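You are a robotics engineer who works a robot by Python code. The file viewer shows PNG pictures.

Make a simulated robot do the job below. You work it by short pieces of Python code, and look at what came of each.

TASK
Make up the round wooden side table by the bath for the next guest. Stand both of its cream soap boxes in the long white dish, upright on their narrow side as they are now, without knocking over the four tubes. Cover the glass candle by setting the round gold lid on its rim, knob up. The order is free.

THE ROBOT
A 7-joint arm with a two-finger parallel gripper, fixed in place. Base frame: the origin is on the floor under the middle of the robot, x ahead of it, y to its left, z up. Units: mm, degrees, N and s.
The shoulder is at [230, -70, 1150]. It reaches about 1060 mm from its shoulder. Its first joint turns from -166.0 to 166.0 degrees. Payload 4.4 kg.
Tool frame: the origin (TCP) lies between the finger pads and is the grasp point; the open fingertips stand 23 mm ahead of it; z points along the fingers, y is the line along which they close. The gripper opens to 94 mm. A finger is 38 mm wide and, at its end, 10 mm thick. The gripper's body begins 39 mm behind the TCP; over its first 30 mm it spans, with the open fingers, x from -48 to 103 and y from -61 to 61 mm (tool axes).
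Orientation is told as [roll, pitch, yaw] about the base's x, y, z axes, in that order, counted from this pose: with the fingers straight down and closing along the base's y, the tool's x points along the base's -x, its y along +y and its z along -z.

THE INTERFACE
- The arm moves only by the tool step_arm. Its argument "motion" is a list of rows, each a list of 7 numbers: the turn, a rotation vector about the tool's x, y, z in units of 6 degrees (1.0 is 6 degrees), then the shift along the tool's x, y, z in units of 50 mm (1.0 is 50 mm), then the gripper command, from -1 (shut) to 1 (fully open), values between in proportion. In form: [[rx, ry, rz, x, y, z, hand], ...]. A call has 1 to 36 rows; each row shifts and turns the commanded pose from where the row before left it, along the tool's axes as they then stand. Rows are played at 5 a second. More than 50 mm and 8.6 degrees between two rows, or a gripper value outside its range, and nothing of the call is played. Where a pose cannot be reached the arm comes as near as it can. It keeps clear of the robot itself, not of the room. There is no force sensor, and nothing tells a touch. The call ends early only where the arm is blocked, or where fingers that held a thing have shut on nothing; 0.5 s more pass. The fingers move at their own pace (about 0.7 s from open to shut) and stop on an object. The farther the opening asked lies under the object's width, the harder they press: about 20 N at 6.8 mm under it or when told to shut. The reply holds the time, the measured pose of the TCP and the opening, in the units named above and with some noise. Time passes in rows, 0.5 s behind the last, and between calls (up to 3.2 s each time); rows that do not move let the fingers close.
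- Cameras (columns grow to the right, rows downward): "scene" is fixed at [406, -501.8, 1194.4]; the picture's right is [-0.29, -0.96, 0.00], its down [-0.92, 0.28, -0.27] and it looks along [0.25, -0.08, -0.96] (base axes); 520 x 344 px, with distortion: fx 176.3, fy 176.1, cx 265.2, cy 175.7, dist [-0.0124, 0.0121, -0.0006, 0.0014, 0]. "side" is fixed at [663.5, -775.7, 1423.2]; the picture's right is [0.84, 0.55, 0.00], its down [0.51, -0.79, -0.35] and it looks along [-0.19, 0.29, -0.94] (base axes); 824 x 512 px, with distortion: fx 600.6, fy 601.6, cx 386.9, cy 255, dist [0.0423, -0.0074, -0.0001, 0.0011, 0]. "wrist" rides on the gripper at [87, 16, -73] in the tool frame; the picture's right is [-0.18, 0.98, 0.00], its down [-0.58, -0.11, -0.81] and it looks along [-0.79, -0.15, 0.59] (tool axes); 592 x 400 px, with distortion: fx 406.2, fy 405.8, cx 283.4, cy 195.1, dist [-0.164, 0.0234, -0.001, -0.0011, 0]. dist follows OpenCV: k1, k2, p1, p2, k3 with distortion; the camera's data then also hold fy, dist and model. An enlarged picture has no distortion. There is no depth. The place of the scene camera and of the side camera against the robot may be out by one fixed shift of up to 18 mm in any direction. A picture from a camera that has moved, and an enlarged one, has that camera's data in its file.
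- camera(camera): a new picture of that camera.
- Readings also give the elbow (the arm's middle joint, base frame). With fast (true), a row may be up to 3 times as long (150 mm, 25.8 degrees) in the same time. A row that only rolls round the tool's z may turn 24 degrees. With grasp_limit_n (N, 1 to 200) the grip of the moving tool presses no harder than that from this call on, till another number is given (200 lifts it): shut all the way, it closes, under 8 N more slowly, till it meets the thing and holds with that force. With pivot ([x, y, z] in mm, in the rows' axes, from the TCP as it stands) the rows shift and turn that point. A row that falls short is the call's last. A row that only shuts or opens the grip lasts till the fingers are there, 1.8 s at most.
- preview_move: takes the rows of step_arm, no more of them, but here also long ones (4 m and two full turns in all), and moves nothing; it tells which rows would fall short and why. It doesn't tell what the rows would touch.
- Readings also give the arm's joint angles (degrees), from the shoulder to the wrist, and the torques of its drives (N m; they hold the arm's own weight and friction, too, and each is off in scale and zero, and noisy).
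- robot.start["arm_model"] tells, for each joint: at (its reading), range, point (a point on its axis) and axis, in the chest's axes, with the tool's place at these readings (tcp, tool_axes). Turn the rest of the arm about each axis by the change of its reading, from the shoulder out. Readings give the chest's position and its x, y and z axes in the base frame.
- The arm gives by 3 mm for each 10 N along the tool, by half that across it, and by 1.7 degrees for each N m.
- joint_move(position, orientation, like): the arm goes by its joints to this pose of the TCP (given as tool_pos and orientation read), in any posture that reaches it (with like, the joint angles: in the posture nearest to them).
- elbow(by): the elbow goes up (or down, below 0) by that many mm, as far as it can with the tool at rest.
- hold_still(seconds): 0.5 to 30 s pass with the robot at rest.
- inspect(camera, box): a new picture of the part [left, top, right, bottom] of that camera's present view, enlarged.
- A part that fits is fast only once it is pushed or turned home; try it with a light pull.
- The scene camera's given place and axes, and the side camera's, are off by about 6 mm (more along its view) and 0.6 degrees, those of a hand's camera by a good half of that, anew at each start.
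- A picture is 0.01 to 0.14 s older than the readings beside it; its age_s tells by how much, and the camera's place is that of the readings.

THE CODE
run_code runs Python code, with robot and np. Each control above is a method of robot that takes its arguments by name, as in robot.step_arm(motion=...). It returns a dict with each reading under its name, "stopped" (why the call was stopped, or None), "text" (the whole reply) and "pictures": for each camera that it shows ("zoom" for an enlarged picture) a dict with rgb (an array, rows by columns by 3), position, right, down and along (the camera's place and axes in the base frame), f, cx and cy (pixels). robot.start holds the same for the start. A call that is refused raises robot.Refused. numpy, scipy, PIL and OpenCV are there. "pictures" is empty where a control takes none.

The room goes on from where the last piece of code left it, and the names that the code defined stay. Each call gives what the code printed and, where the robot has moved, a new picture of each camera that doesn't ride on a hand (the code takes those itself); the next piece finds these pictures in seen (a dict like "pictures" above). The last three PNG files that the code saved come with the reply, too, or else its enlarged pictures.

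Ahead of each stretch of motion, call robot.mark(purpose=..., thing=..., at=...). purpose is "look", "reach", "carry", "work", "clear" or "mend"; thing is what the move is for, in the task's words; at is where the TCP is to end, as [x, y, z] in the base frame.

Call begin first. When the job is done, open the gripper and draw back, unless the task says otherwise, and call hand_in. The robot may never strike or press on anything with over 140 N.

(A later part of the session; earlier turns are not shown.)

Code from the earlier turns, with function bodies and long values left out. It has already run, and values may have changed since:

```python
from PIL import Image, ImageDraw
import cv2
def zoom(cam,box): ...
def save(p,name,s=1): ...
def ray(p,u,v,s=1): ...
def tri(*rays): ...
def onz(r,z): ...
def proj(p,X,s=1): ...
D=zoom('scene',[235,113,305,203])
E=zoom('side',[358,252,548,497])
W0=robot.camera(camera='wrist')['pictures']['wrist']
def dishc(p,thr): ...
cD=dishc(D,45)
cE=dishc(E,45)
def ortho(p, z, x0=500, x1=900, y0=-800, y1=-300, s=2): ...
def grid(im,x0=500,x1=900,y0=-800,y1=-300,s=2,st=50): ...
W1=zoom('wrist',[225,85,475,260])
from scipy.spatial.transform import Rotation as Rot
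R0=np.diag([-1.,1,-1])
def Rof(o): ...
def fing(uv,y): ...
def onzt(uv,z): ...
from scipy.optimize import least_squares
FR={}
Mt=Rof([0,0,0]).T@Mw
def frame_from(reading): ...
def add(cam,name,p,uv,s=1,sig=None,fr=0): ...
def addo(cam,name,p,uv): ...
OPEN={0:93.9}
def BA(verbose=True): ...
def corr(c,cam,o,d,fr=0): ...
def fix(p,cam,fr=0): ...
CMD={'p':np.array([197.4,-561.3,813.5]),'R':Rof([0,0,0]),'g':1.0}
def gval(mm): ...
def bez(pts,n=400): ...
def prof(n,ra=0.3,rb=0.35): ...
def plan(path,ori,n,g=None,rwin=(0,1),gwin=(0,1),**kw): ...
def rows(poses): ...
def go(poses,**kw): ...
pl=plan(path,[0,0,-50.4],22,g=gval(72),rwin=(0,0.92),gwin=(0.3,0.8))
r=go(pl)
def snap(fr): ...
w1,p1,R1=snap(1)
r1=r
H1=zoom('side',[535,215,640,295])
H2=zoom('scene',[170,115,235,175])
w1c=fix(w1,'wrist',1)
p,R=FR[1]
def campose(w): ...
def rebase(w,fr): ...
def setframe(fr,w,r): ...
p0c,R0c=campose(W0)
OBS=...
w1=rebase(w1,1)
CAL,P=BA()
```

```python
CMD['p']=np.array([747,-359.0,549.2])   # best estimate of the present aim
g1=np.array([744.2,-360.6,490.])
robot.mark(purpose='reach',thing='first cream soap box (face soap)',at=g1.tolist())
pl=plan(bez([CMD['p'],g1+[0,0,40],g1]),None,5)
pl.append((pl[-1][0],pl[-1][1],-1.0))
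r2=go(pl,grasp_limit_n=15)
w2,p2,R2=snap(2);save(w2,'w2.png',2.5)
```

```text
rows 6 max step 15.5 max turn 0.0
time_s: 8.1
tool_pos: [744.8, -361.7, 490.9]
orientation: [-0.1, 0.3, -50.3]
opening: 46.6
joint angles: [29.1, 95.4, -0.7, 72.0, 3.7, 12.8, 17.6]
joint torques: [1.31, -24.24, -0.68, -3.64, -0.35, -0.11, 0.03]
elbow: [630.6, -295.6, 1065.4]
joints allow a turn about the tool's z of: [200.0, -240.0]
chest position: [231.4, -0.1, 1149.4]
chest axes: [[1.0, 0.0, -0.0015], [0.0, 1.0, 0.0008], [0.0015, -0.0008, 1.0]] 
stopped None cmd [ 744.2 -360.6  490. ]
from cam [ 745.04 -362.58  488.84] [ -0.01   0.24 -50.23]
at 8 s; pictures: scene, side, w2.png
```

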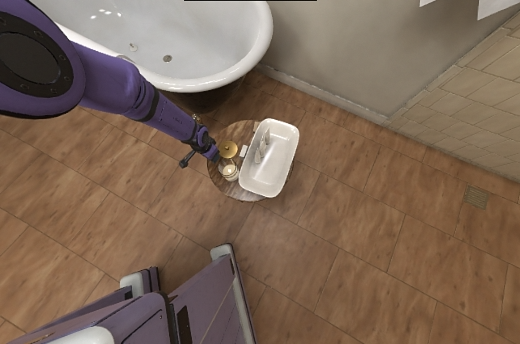

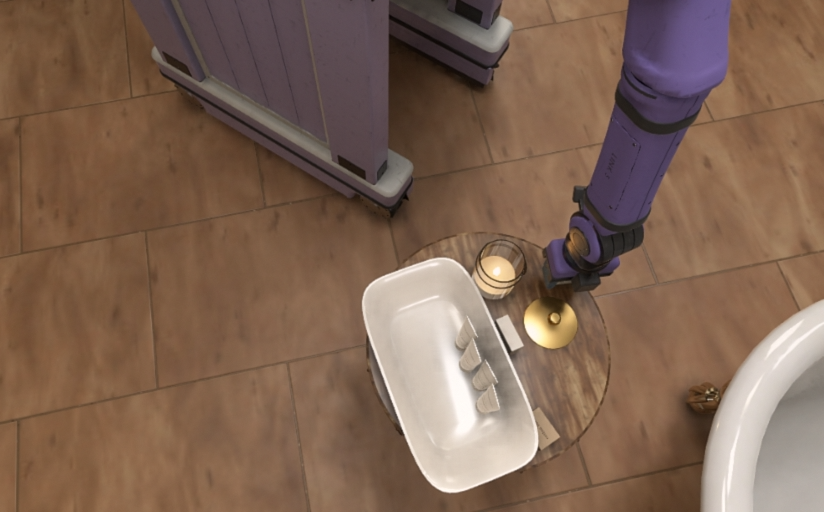

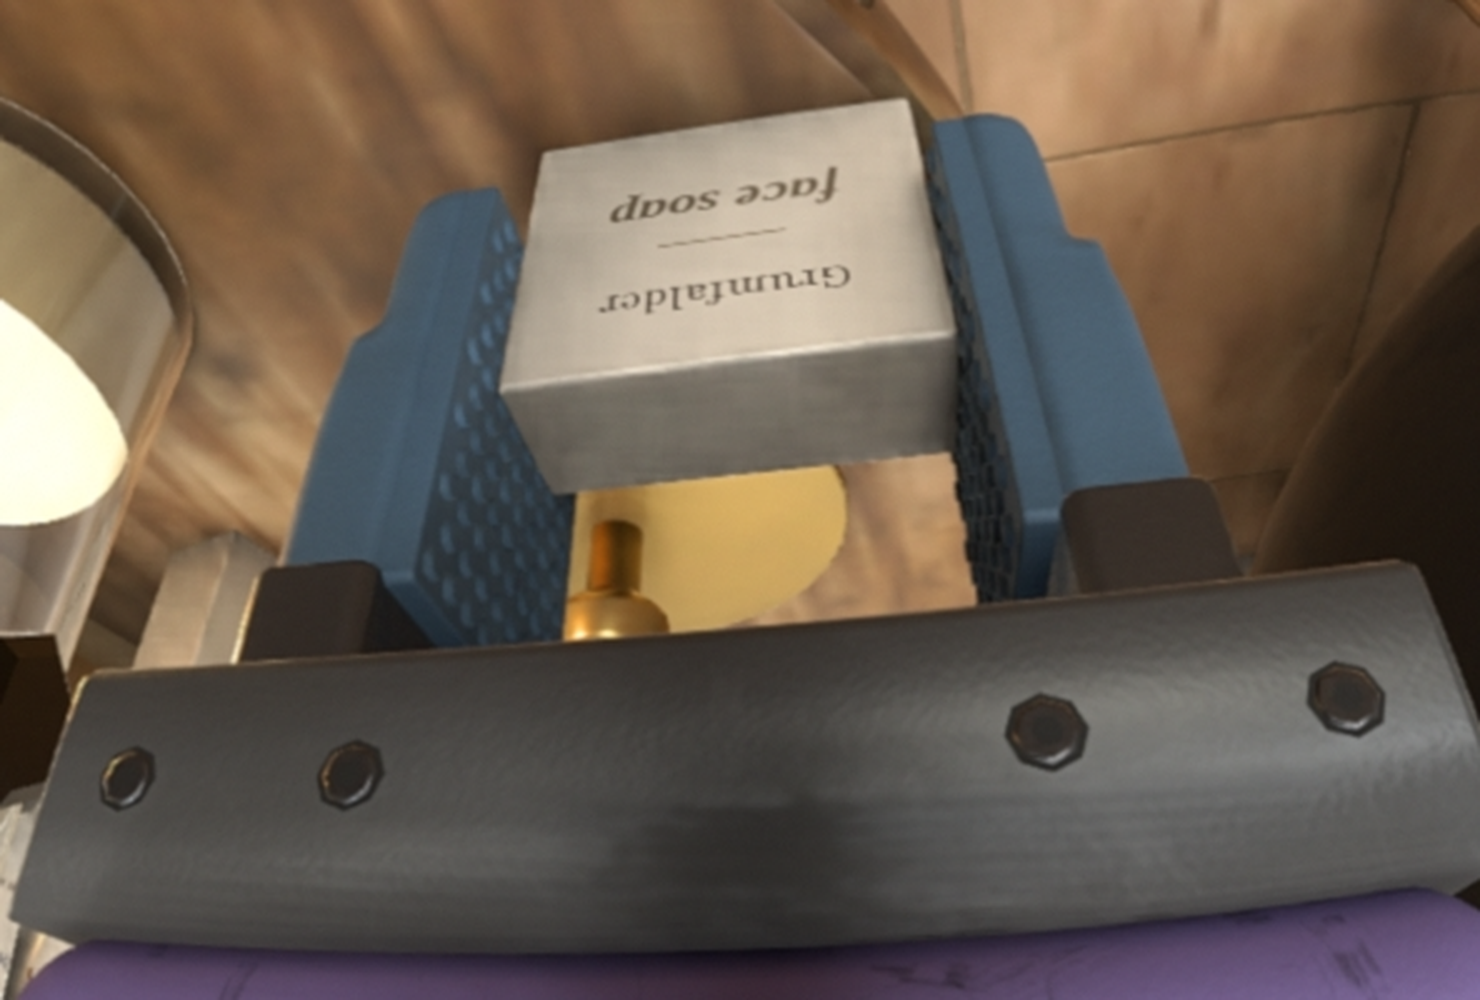

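```python
setframe(2,w2,r2);w2=rebase(w2,2)
def toolray(w,fr,uv,s=2.5):
    o,d=ray(fix(w,'wrist',fr),*uv,s);p,R=FR[fr];fp,fR=CAL['fr'].get(fr,(np.zeros(3),np.eye(3)));R=fR@R;return R.T@(o-p-fp),R.T@d
def ony(r,y): o,d=r;return o+d*(y-o[1])/d[1]
def fitbox(w,fr,obs,dims):
    def f(x):
        Rb=Rot.from_rotvec(np.radians(x[3:6])).as_matrix();e=[]
        for s,uv in obs.items():
            X=x[:3]+Rb@np.array([s[0]*x[6]/2,s[1]*dims[1]/2,s[2]*x[7]]);o,d=toolray(w,fr,uv);v=X-o;e+=list(v-d*(v@d))
        return np.array(e+[(x[6]-dims[0])*.3,(x[7]-dims[2])*.3])
    s=least_squares(f,[0,0,0,0,0,0,dims[0],dims[2]]);print('top centre, rot, thick, height',s.x,'cost',s.cost);return s.x
b1=fitbox(w2,2,{(1,-1,0):(501,390),(1,1,0):(955,331),(-1,-1,0):(555,494),(-1,1,0):(953,452),(1,-1,1):(544,154),(1,1,1):(907,98)},(18.5,46.6,43.3))
Dc,Ec=fix(D,'scene'),fix(E,'side');W1c=fix(rebase(W1,0),'wrist',0)
for n,(a,c) in {'t1':((532,494),(670,558)),'t2':((577,432),(597,610)),'t4':((628,306),(492,716))}.items():
    print(n,tri(ray(Dc,*a,2.5),ray(W1c,*c,2.5)))
rimD=np.array([onz(ray(Dc,*q),505) for q in cD])
rect=cv2.minAreaRect(rimD[:,:2].astype('float32'));print(rect)
Z1=zoom('scene',[252,135,280,168]);save(Z1,'Z1.png',2.5)
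Z2=zoom('side',[445,312,510,420]);save(Z2,'Z2.png',2)
DC=np.array([659.3,-604.5,0]);ua=np.array([np.cos(np.radians(-35.5)),np.sin(np.radians(-35.5)),0]);va=np.array([ua[1],-ua[0],0])
def dish(u,v,z): return DC+u*ua+v*va+[0,0,z]
def uvof(X): return np.array([(X-DC)@ua,(X-DC)@va,X[2]])
def orthod(p,z,s=3):
    U,V=np.meshgrid(np.arange(-200,200,1/s),np.arange(-190,110,1/s))
    X=DC+U.reshape(-1,1)*ua+V.reshape(-1,1)*va+[0,0,z];uv=proj(p,X).astype('float32')
    im=Image.fromarray(cv2.remap(np.asarray(p['rgb']).astype('uint8'),uv[:,0].reshape(U.shape),uv[:,1].reshape(U.shape),cv2.INTER_CUBIC));d=ImageDraw.Draw(im)
    for u in range(-200,200,50): d.line([((u+200)*s,0),((u+200)*s,im.height)],fill=(0,200,255));d.text(((u+200)*s+2,2),str(u),fill=(0,255,0))
    for v in range(-150,110,50): d.line([(0,(v+190)*s),(im.width,(v+190)*s)],fill=(0,200,255));d.text((2,(v+190)*s),str(v),fill=(0,255,0))
    return im
orthod(Ec,505).save('od.png')
for n in ('t1far','t2far','t3far','t4far','t4near','rim','s2a','s2b','s2c','s2d'): print(n,uvof(P[n]))
```

```text
top centre, rot, thick, height [ 0.4 -0.2 -0.4 -0.2 -0.5 -0.2 18.7 42. ] cost 0.217668378470318
t1 (array([ 651.2, -549.2,  465.2]), [2.1811026338222996, 2.181102633822178])
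t2 (array([ 673.8, -575.5,  465.4]), [0.32815399160903064, 0.32815399160905884])
t4 (array([ 727. , -616.2,  465.4]), [0.1080497142539016, 0.10804971425388078])
((660.3671875, -604.0262451171875), (193.2260284423828, 339.82586669921875), 52.4011344909668)
t1far [-12.7 -45.3 586.3]
t2far [ 20.5 -35.9 585.7]
t3far [ 54.1 -45.4 583.6]
t4far [ 86.9 -32.5 586.5]
t4near [ 53.4 -38.4 584.4]
rim [-112.8 -139.2  545.2]
s2a [  13.  -124.5  500.7]
s2b [  14.3 -104.4  499.8]
s2c [ -39.4 -102.6  500. ]
s2d [ -40.2 -122.7  499.9]
at 8 s; pictures: Z1.png, Z2.png, od.png
```

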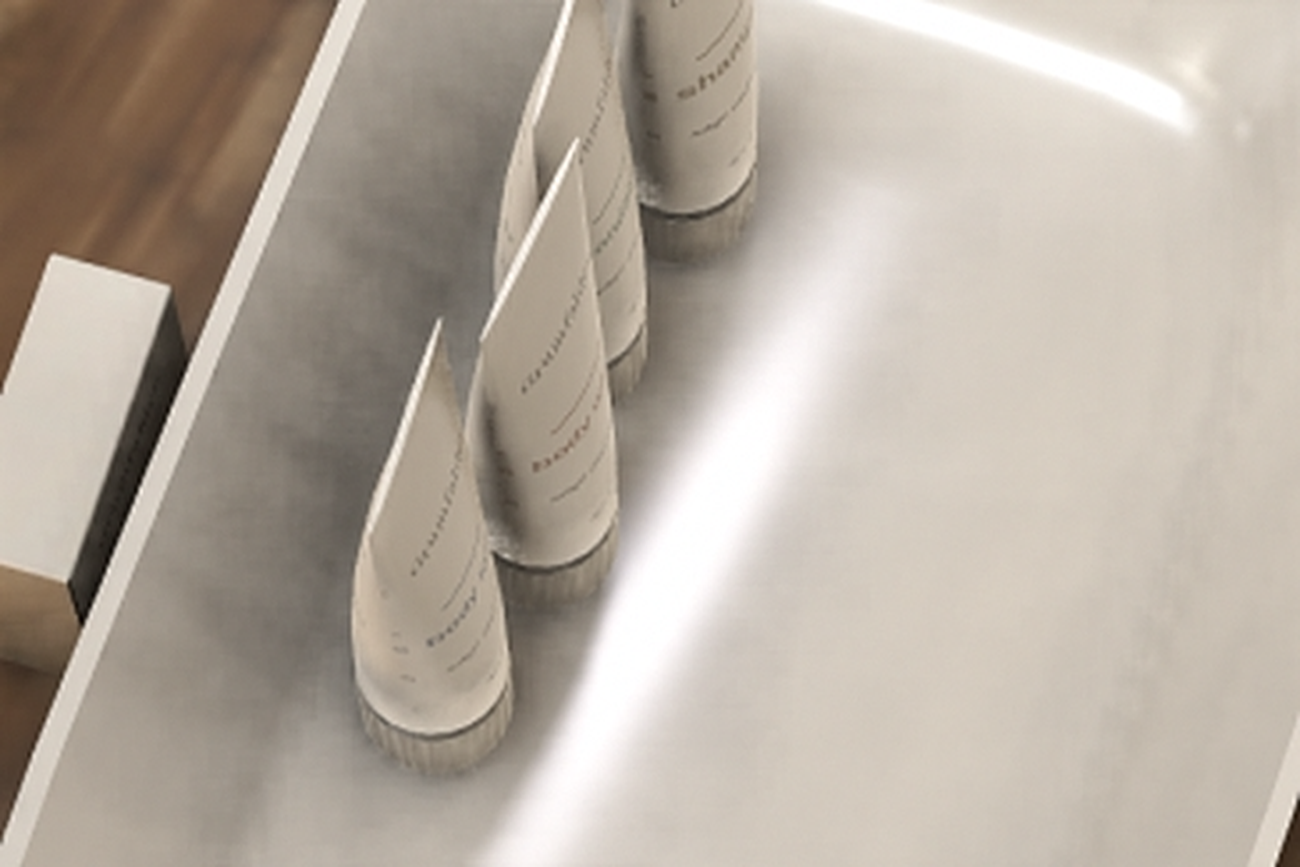

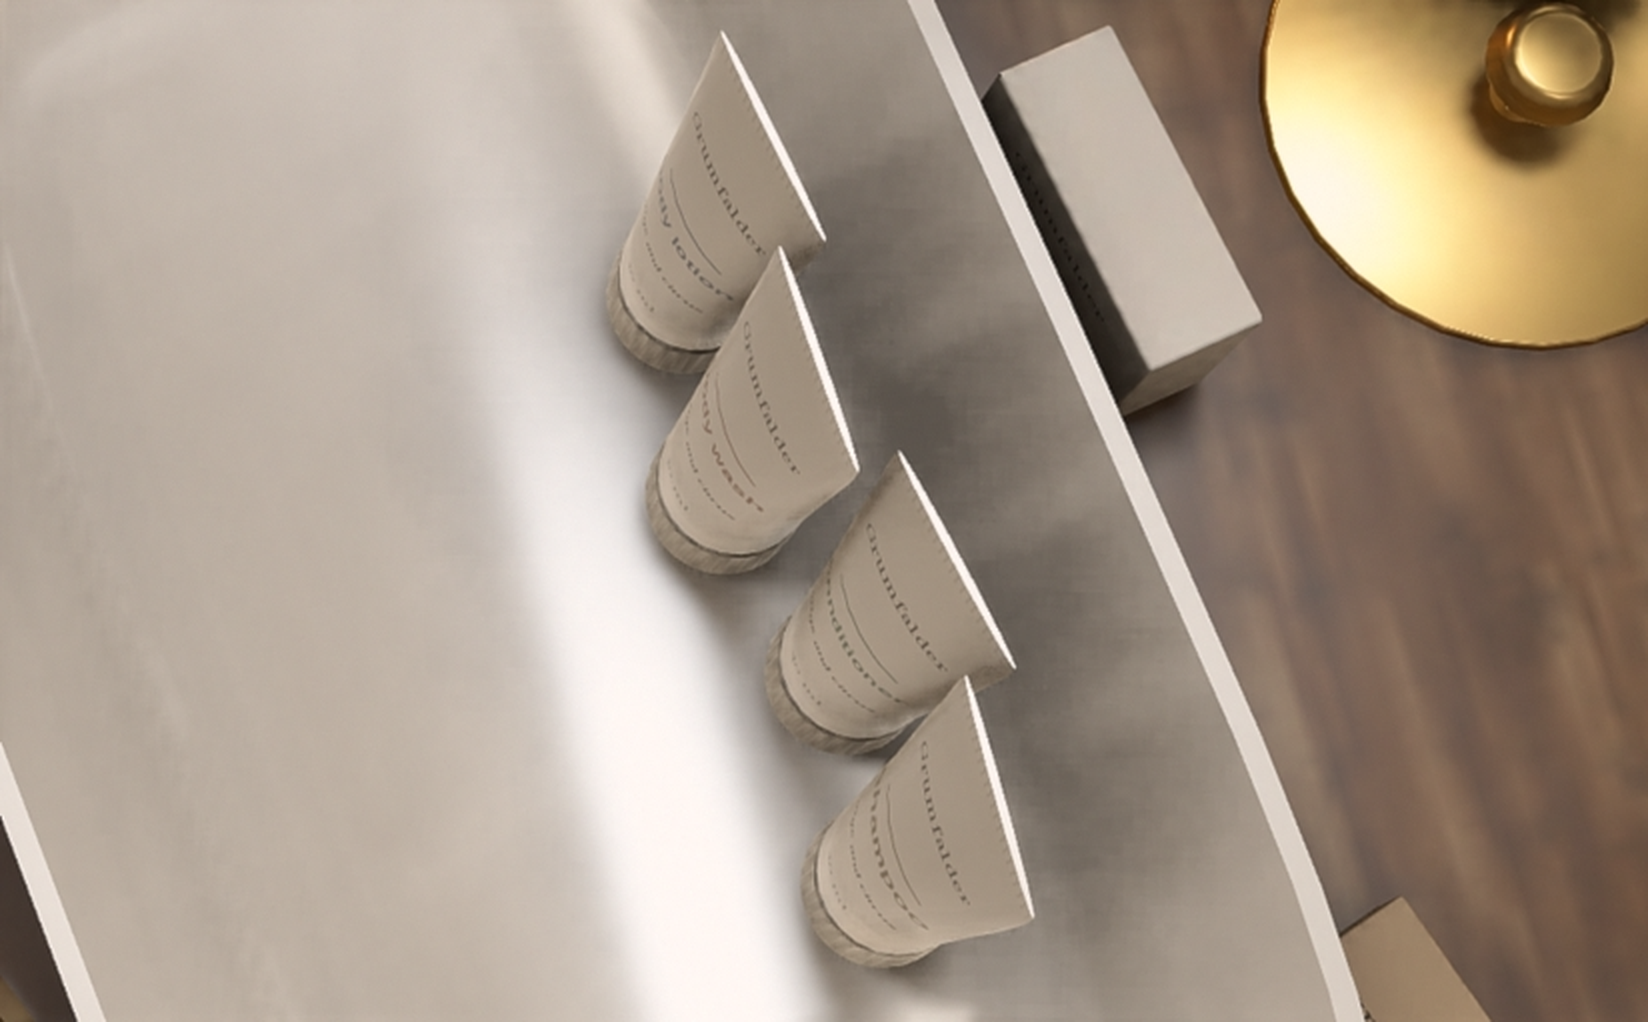

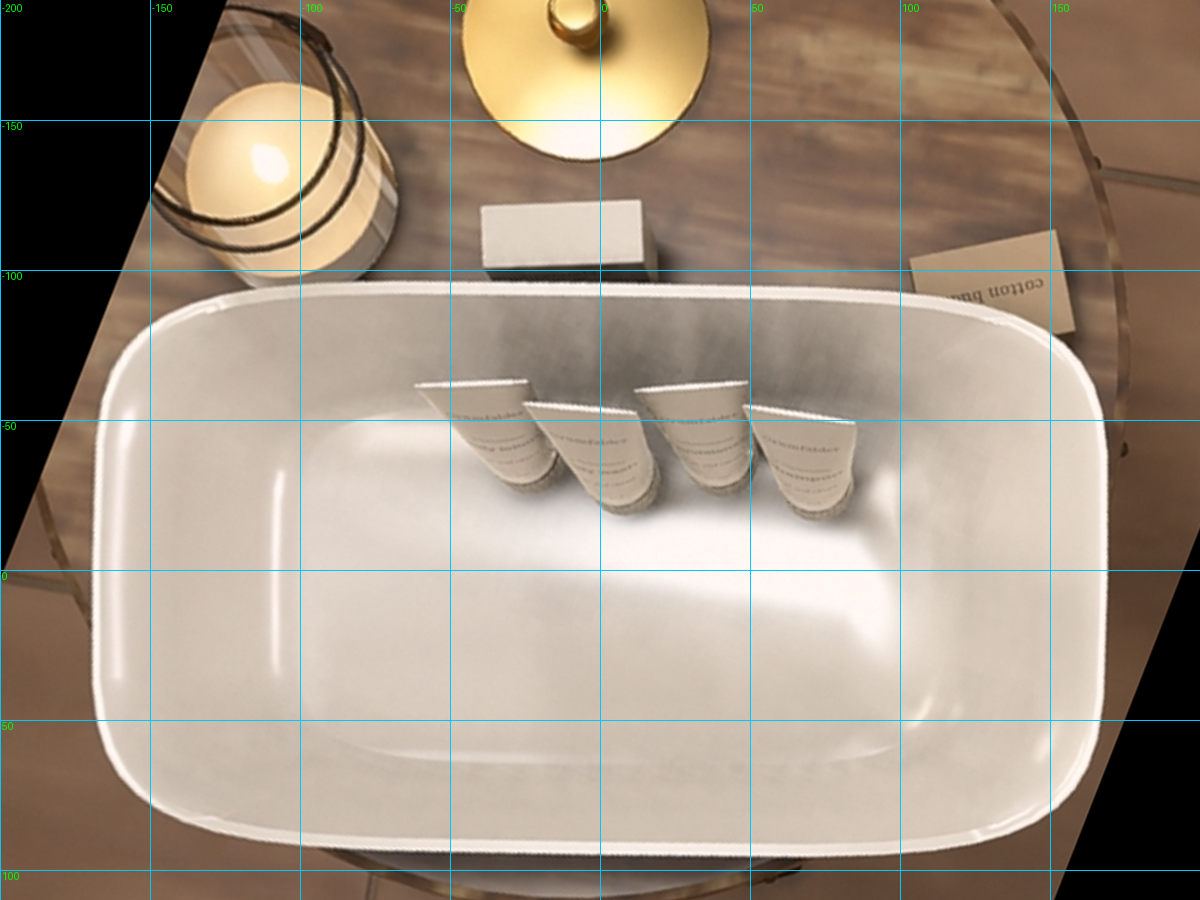

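```python
def obstacles(skip=()):
    O={};th=np.linspace(0,2*np.pi,40,endpoint=False)
    O['candle']=np.array([[648.3+39*np.cos(t),-425.7+39*np.sin(t),z] for t in th for z in np.arange(546,449,-6)])
    pts=[]
    for u,v in ((-29.5,-44.5),(3.7,-37.5),(37,-44),(70,-35.5)):
        for z in np.arange(587,465,-6):
            k=np.clip((z-500)/87,0,1)
            pts+=[dish(u+(13+4.5*k)*np.cos(t),v+(13-10*k*k)*np.sin(t),z) for t in th[::2]]
    O['tubes']=np.array(pts);O['rim']=np.array([onz(ray(Ec,*q),506) for q in cE[::3]]);O['rim']=O['rim'][[uvof(x)[1]>-97.5 for x in O['rim']]]
    return {k:v for k,v in O.items() if k not in skip}
def clear(poses,O,opening,held=None):
    h=opening/2
    boxes={'rail':([-26,-48,-92],[26,48,-39]),'box':([-48,-16,-85],[-26,16,-45]),'cam':([68,-4,-92],[103,34,-56]),'f1':([-19,h,-55],[19,h+14,23]),'f2':([-19,-h-14,-55],[19,-h,23]),'wr':([-45,-45,-200],[45,45,-92])}
    if held is not None: boxes['held']=held
    best={}
    prev=(CMD['p'],CMD['R'])
    for i,(p,R,g) in enumerate(poses):
        for pp in (prev[0]*2/3+p/3,prev[0]/3+2*p/3,p):
            for on,pts in O.items():
                q=(pts-pp)@R
                for bn,(lo,hi) in boxes.items():
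                    d=np.linalg.norm(np.maximum(0,np.maximum(np.array(lo)-q,q-np.array(hi))),axis=1).min()
                    if d<best.get(on,(1e9,))[0]: best[on]=(round(d,1),bn,i)
        prev=(p,R)
    print(best)
O=obstacles()
pl1=dish(-42,23,506.5);hv=pl1+[0,0,22]
path=bez([CMD['p'],CMD['p']+[0,0,130],dish(-70,-235,700),dish(-55,20,730),dish(-42,30,660),dish(-42,23,620),hv])
pl=plan(path,[0,0,-35.5],22,rwin=(0.15,0.75),ra=0.25,rb=0.45)
for p,_,_ in pl: print(uvof(p))
clear(pl,O,47,([-10,-24,-1],[10,24,42]))
print(robot.preview_move(motion=rows(pl))['text'])
```

```text
[ -72.5 -247.9  494.4]
[ -72.5 -247.7  507.2]
[ -72.4 -246.9  527.4]
[ -72.1 -243.8  553.1]
[ -71.4 -236.2  581.6]
[ -70.3 -222.3  609.1]
[ -68.7 -202.4  632.7]
[ -66.6 -177.9  651.3]
[ -64.2 -150.4  665.1]
[ -61.5 -121.   674.2]
[-58.5 -90.5 678.8]
[-55.2 -59.8 678.5]
[-51.7 -29.9 672.1]
[-48.1  -3.8 657.8]
[-45.   13.6 635.5]
[-43.2  21.1 610.3]
[-42.4  23.1 586.7]
[-42.1  23.3 566.5]
[-42.   23.1 550.2]
[-42.   23.  538.2]
[-42.   23.  530.9]
[-42.   23.  528.5]
{'candle': (np.float64(28.3), 'rail', 1), 'tubes': (np.float64(10.6), 'rail', 21), 'rim': (np.float64(32.8), 'f2', 21)}
rows 22 max step 30.9 max turn 1.5
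every row is in reach
at 8 s; pictures: scene, side
```

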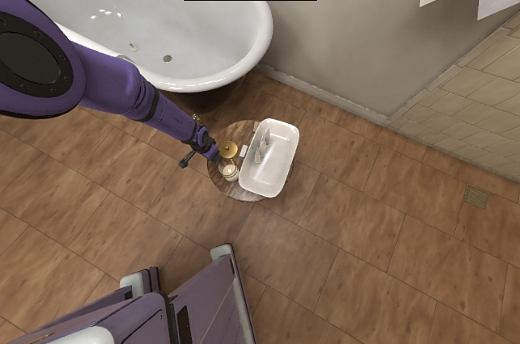

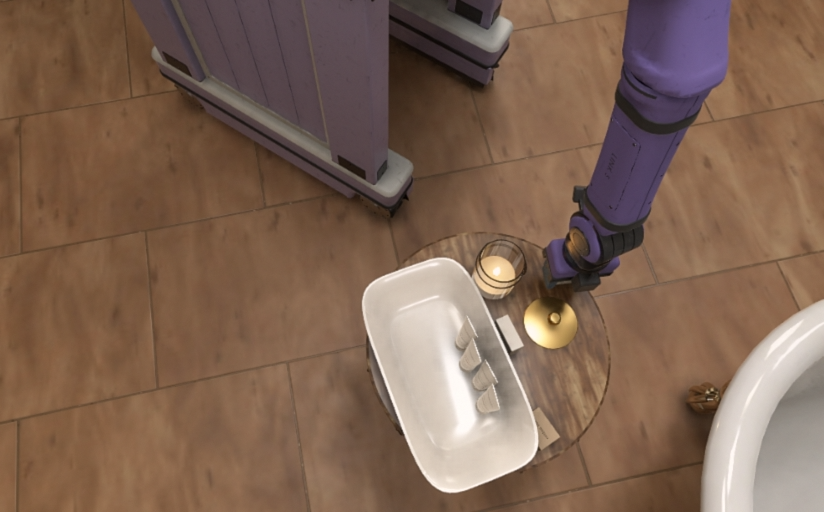

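```python
pl1=dish(-42,24,506.5);hv=dish(-42,24,553)
path=bez([CMD['p'],CMD['p']+[0,0,130],dish(-70,-235,690),dish(-55,10,715),dish(-42,28,660),dish(-42,24,620),hv])
pl=plan(path,[0,0,-35.5],19,rwin=(0.15,0.8),ra=0.27,rb=0.4)
clear(pl,O,47,([-10,-24,-1],[10,24,42]))
robot.mark(purpose='carry',thing='first cream soap box into the long white dish',at=pl1.tolist())
r3=go(pl)
w3,_,_=snap(3);setframe(3,w3,r3);w3=rebase(w3,3);save(w3,'w3.png',2.5)
w3z=rebase(zoom('wrist',[0,0,260,260]),3);save(w3z,'w3z.png',2.5)
```

```text
{'candle': (np.float64(28.3), 'rail', 1), 'tubes': (np.float64(13.9), 'rail', 18), 'rim': (np.float64(39.8), 'f2', 18)}
rows 19 max step 33.0 max turn 1.6
time_s: 12.3
tool_pos: [612.2, -602.0, 553.3]
orientation: [-0.3, 0.0, -35.6]
opening: 46.6
joint angles: [57.6, 90.9, 5.1, 68.3, -14.8, 21.2, -8.4]
joint torques: [0.76, -25.9, 1.33, -6.58, -0.15, -0.22, 0.12]
elbow: [483.6, -459.1, 1100.7]
joints allow a turn about the tool's z of: [230.0, -190.0]
chest position: [231.9, -2.7, 1148.5]
chest axes: [[1.0, 0.0, -0.0013], [0.0, 1.0, 0.0013], [0.0013, -0.0013, 1.0]] 
stopped None cmd [ 611.2 -599.6  553. ]
from cam [ 610.27 -601.47  552.24] [ -0.25  -0.05 -35.44]
at 12 s; pictures: scene, side, w3.png, w3z.png
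```

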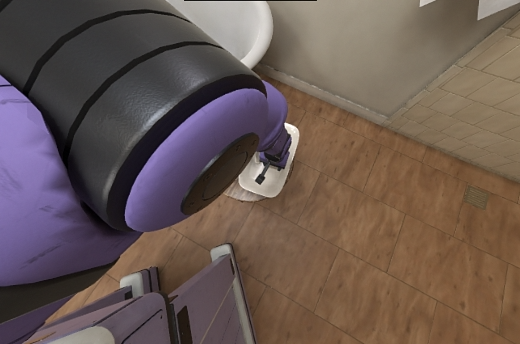

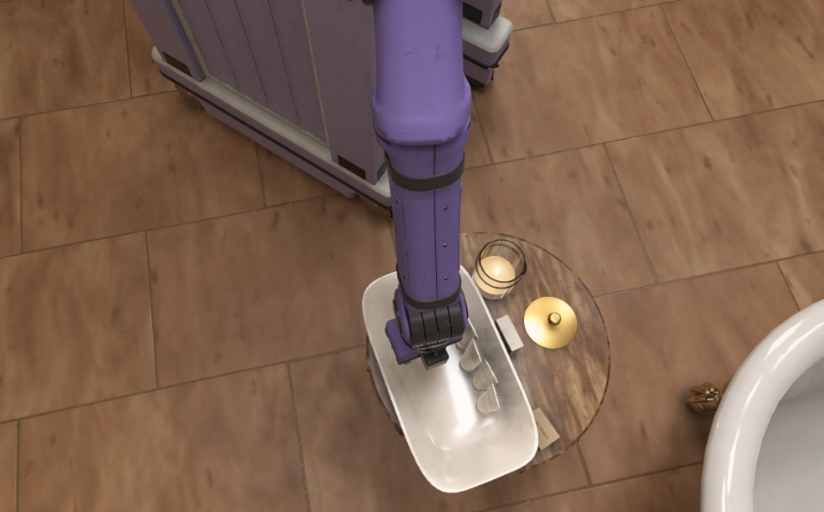

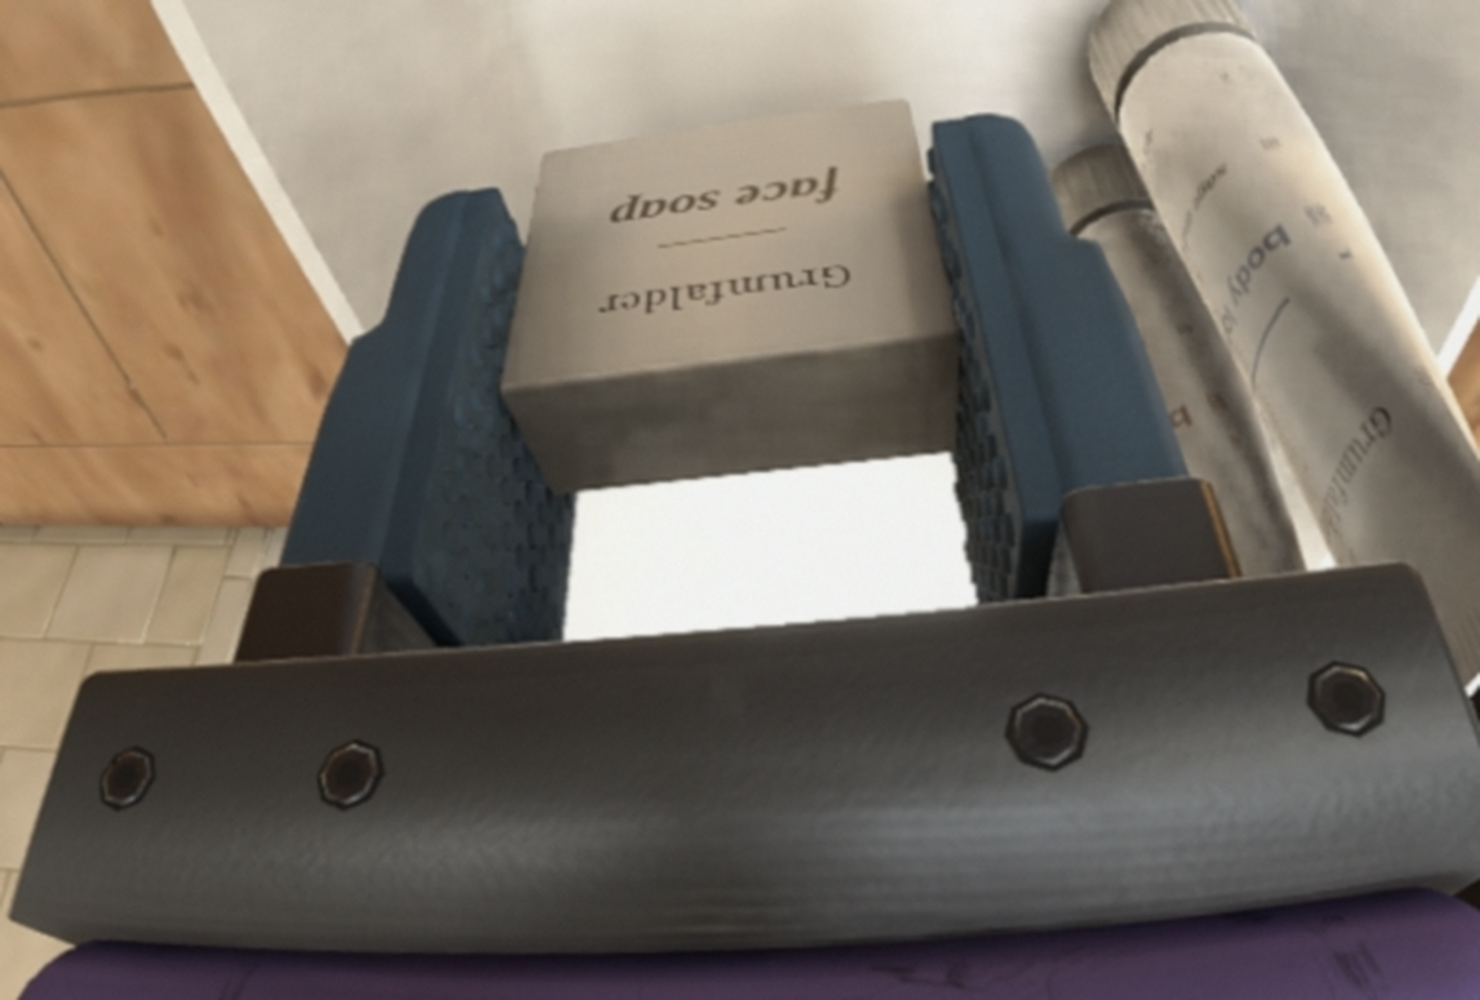

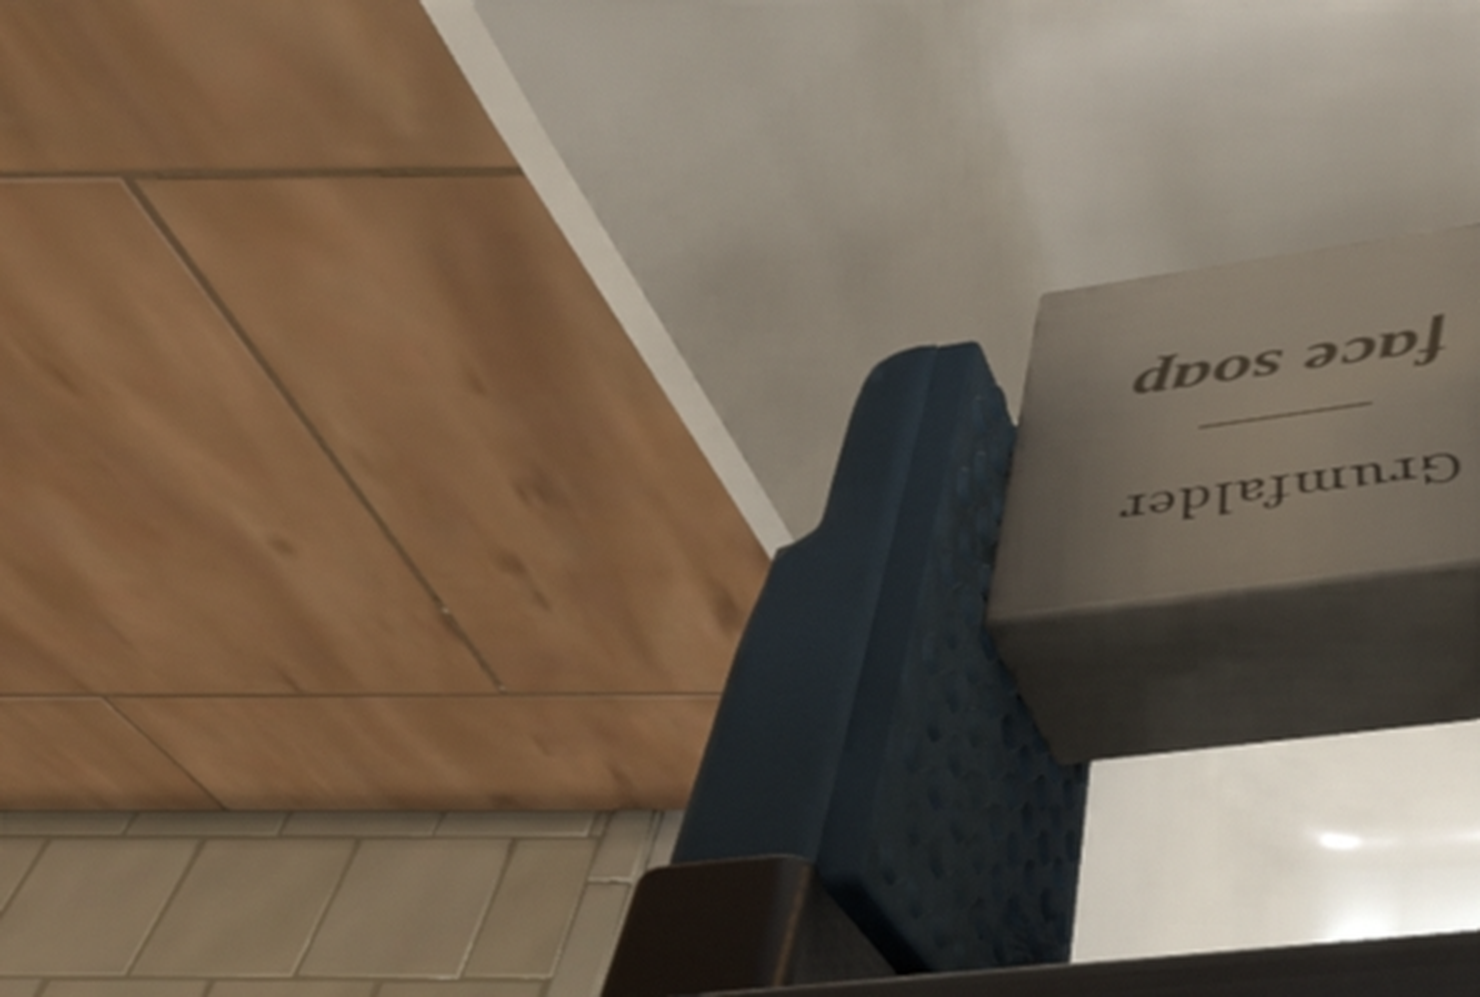

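```python
def fitcirc(rs,x0):
    f=lambda x:[np.linalg.norm(onz(r,x[2])[:2]-x[:2])-x[3] for r in rs]
    s=least_squares(f,x0);return s.x,np.round(np.abs(s.fun).max(),2)
Z1c,Z2c,w3c=fix(Z1,'scene'),fix(Z2,'side'),fix(w3,'wrist',3)
for a,b,c,d,x0 in [([(520,606),(550,608),(585,597),(608,572)],[(648,520),(670,555),(715,575),(750,571)],[(565,622),(597,610),(625,615)],[(1058,165),(1080,151),(1110,145)],[685,-576,465,12]),
 ([(375,750),(400,768),(435,776),(475,766),(503,738)],[(608,318),(630,355),(675,375)],[(640,570),(670,558),(700,563)],[(1090,35),(1110,2)],[662,-550,465,12])]:
    ra=[ray(Z1c,*q,2.5) for q in a];rb=[ray(Z2c,*q,2) for q in b];rc=[ray(W1c,*q,2.5) for q in c];rd=[ray(w3c,*q,2.5) for q in d]
    for nm,rs in (('all',ra+rb+rc+rd),('fixed',ra+rb),('side+w3',rb+rd),('side+W',rb+rc)):
        x,e=fitcirc(rs,x0);print(nm,uvof(x[:3]),round(x[3],1),e)
print(uvof(FR[3][0]))
save(zoom('side',[380,290,510,400]),'s.png',1.6)
```

```text
all [  4.3 -37.  467.4] 12.3 1.22
fixed [  4.  -37.4 466.7] 12.6 0.1
side+w3 [  4.2 -36.9 469.4] 12.6 0.12
side+W [  4.1 -37.2 466.9] 12.4 0.07
all [-29.1 -45.3 467.9] 13.3 1.53
fixed [-29.2 -45.  465.9] 12.9 0.1
side+w3 [-28.6 -44.4 470.8] 13.1 0.16
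side+W [-28.8 -44.4 467.1] 12.4 0.11
[-40.7  25.7 552.8]
at 12 s; pictures: s.png
```

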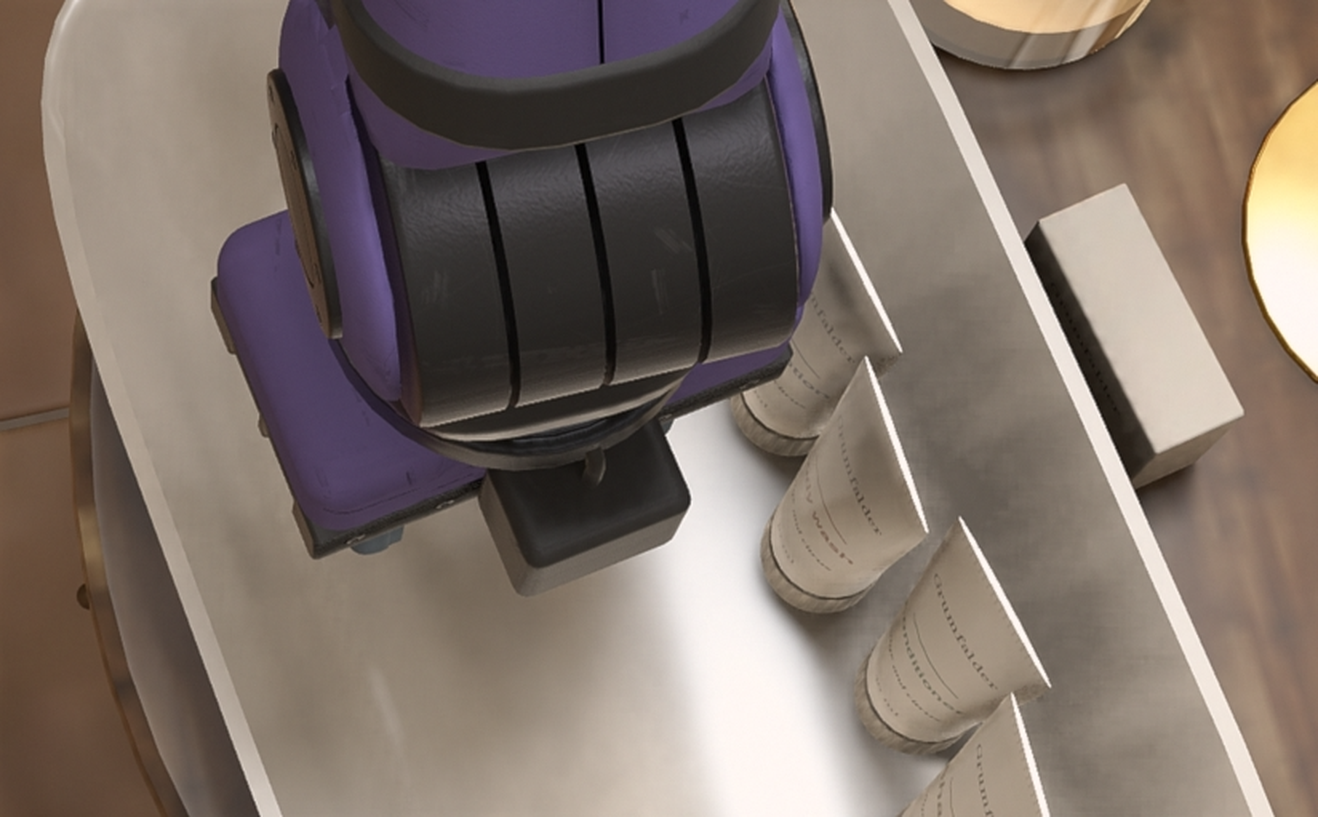

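```python
pl1=dish(-42.5,22.5,508.3)
robot.mark(purpose='carry',thing='first cream soap box into the long white dish',at=pl1.tolist())
r4=go(plan(bez([CMD['p'],pl1]),None,7,ra=0.2,rb=0.7))
w4,_,_=snap(4);setframe(4,w4,r4);w4=rebase(w4,4);save(w4,'w4.png',2.5)
def shift(a,b,box):
    ga=cv2.cvtColor(np.asarray(a['rgb']).astype('uint8'),cv2.COLOR_RGB2GRAY);gb=cv2.cvtColor(np.asarray(b['rgb']).astype('uint8'),cv2.COLOR_RGB2GRAY)
    hp=lambda g:cv2.resize(g.astype('float32')-cv2.GaussianBlur(g.astype('float32'),(0,0),4),None,fx=4,fy=4,interpolation=cv2.INTER_CUBIC)
    l,t,r,bt=[4*x for x in box];m=cv2.matchTemplate(hp(gb),hp(ga)[t:bt,l:r],cv2.TM_CCOEFF_NORMED);_,v,_,loc=cv2.minMaxLoc(m);return (loc[0]-l)/4,(loc[1]-t)/4,round(v,2)
print(shift(w3,w4,(235,62,345,130)),uvof(FR[4][0]))
```

```text
rows 7 max step 9.4 max turn 0.0
time_s: 14.0
tool_pos: [610.1, -599.8, 507.6]
orientation: [-0.3, 0.0, -35.6]
opening: 46.6
joint angles: [57.4, 96.6, 5.3, 61.8, -14.7, 22.0, -8.9]
joint torques: [0.78, -26.14, 1.56, -6.15, -0.15, -0.5, 0.09]
elbow: [481.3, -451.3, 1054.8]
joints allow a turn about the tool's z of: [230.0, -190.0]
chest position: [231.9, -2.6, 1148.5]
chest axes: [[1.0, 0.0, -0.0013], [0.0, 1.0, 0.0013], [0.0013, -0.0013, 1.0]] 
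stopped None cmd [ 611.6 -598.1  508.3]
from cam [ 609.78 -599.64  506.24] [ -0.36   0.04 -35.37]
(0.0, 0.0, 0.99) [-43.   24.8 506.9]
at 14 s; pictures: scene, side, w4.png
```

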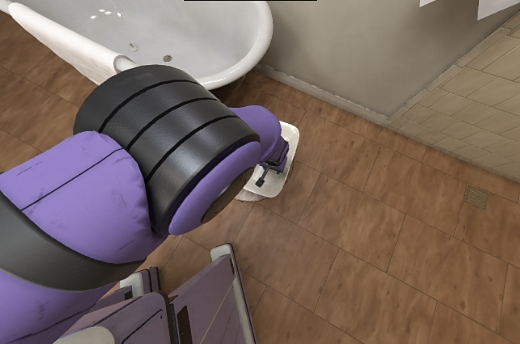

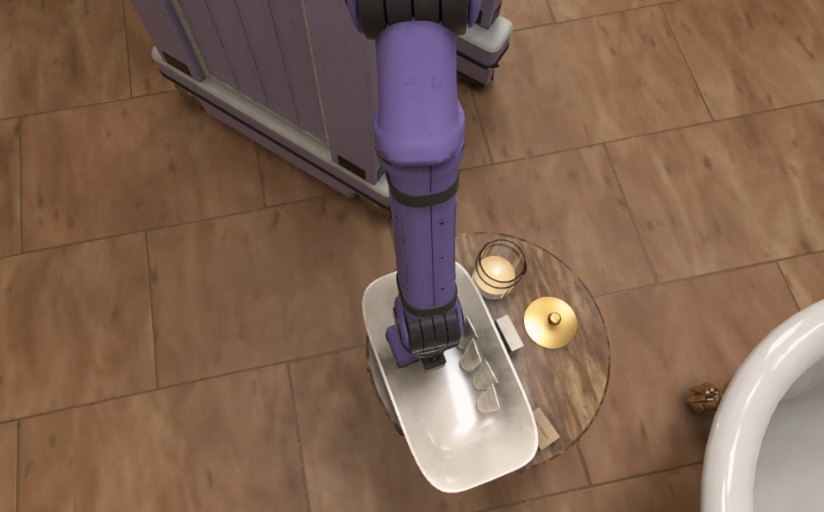

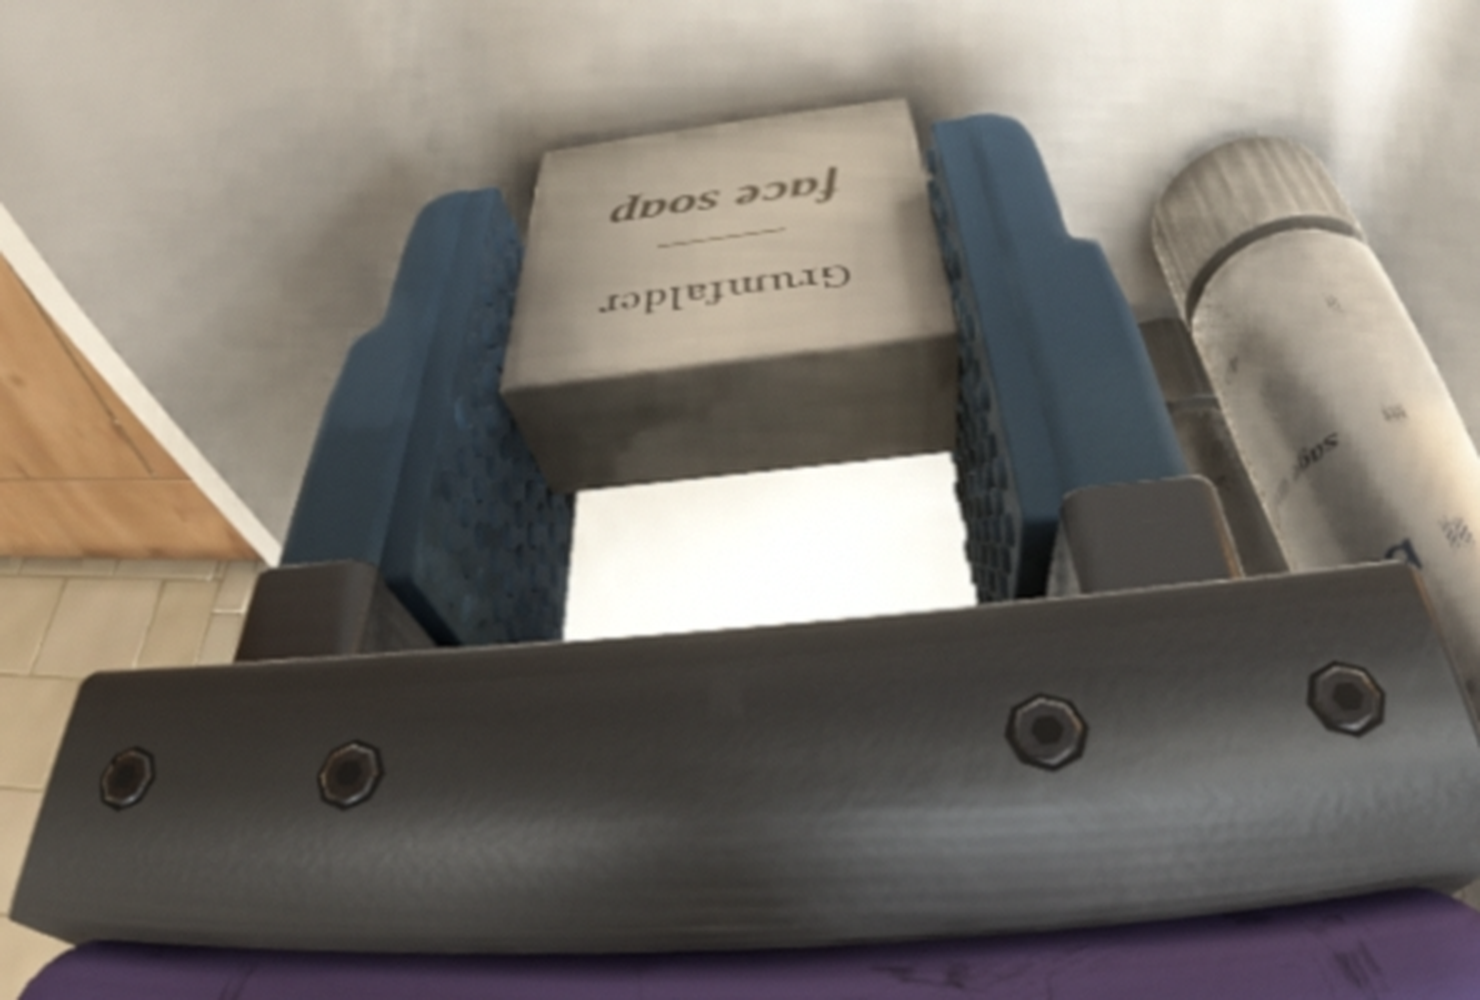

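```python
w4c=fix(w4,'wrist',4)
rd=[ray(w4c,*q,2.5) for q in [(1152,222),(1165,188),(1200,154),(1240,137),(1280,137),(1305,149)]]
rb=[ray(Z2c,*q,2) for q in [(608,318),(630,355),(675,375)]];ra=[ray(Z1c,*q,2.5) for q in [(375,750),(400,768),(435,776),(475,766),(503,738)]]
for rs in (rb+rd,ra+rb+rd):
    x,e=fitcirc(rs,[662,-550,465,12]);print(uvof(x[:3]),x[3],e,'under tcp',FR[4][0][2]-x[2])
save(zoom('wrist',[180,10,420,130]),'z.png',2)
```

```text
[-28.9 -44.6 465.4] 12.292050896415146 0.12 under tcp 41.52450185367303
[-29.3 -44.7 466.2] 12.664750677958965 0.52 under tcp 40.69789789542034
at 14 s; pictures: z.png
```

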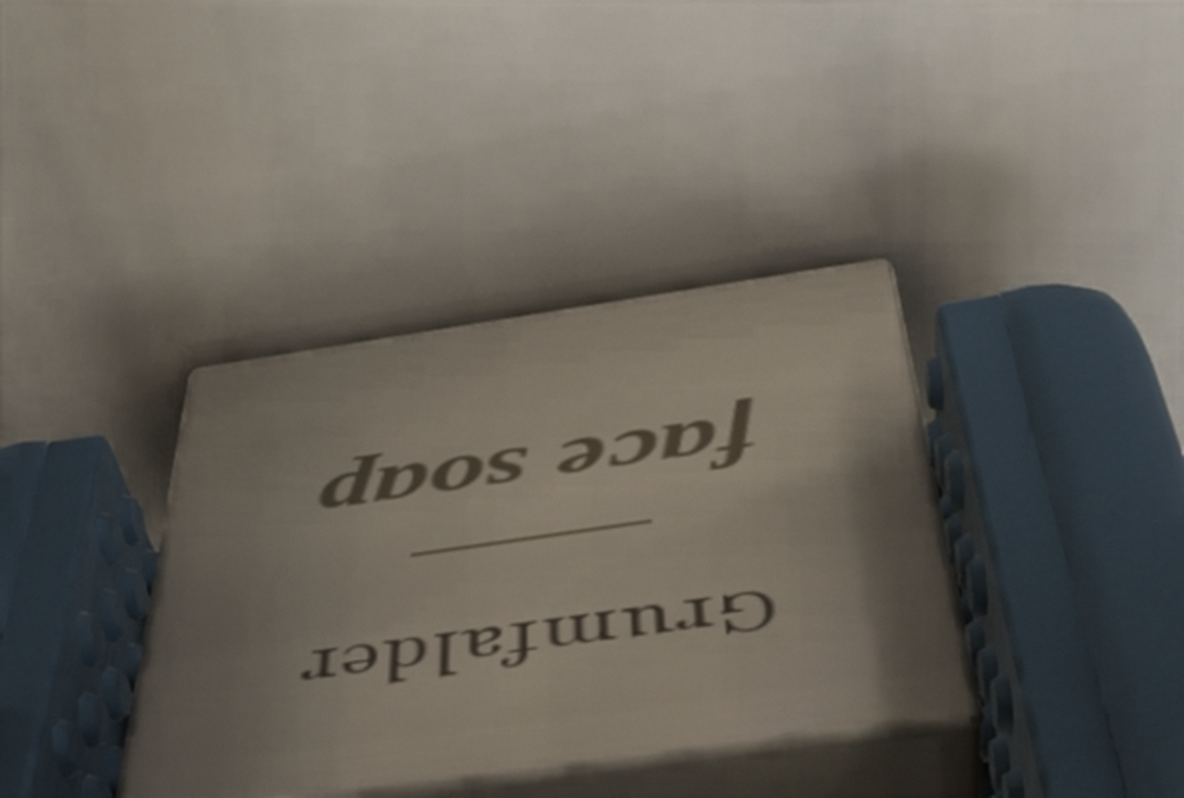

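```python
s2=np.mean([P[n] for n in ('s2a','s2b','s2c','s2d')],0);R2g=Rof([0,0,-123.6])
g2=s2+7*R2g[:,0];g2[2]=499;print(s2,g2,uvof(g2))
h2=g2+[0,0,53]+2*ua
c=CMD['p']
path=bez([c,c+[0,0,100],c+[0,0,190],dish(-28,-50,700),h2+[0,0,150],h2+[0,0,70],h2])
CMD['g']=gval(62)
pl=[(CMD['p'],CMD['R'],gval(62))]+plan(path,[0,0,-123.6],22,g=gval(70),rwin=(0.2,0.92),gwin=(0.3,0.35),ra=0.2,rb=0.25)
for p,_,_ in pl: print(uvof(p))
clear(pl,O,70)
print(robot.preview_move(motion=rows(pl))['text'])
```

```text
[ 714.6 -504.5  500.1] [ 718.5 -498.7  499. ] [ -13.3 -120.5  499. ]
[-42.5  22.5 508.3]
[-42.5  22.5 511.9]
[-42.5  22.5 522.1]
[-42.5  22.3 537.7]
[-42.3  21.8 556.7]
[-42.1  20.3 576.8]
[-41.5  17.7 596.8]
[-40.6  13.2 616.4]
[-39.1   6.3 635.3]
[-37.   -3.9 652.5]
[-34.  -17.9 666.6]
[-30.3 -35.3 675.9]
[-26.1 -54.6 679. ]
[-21.8 -73.9 675.4]
[-18.1 -90.8 665.2]
[ -15.2 -103.6  650. ]
[ -13.3 -112.   631.8]
[ -12.1 -116.9  612.3]
[ -11.6 -119.4  593.2]
[ -11.3 -120.3  576.4]
[ -11.3 -120.5  563.2]
[ -11.3 -120.5  554.9]
[ -11.3 -120.5  552. ]
{'candle': (np.float64(12.9), 'f2', 20), 'tubes': (np.float64(5.0), 'f1', 2), 'rim': (np.float64(21.8), 'f2', 2)}
rows 23 max step 20.2 max turn 6.6
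every row is in reach
at 14 s; pictures: scene, side
```

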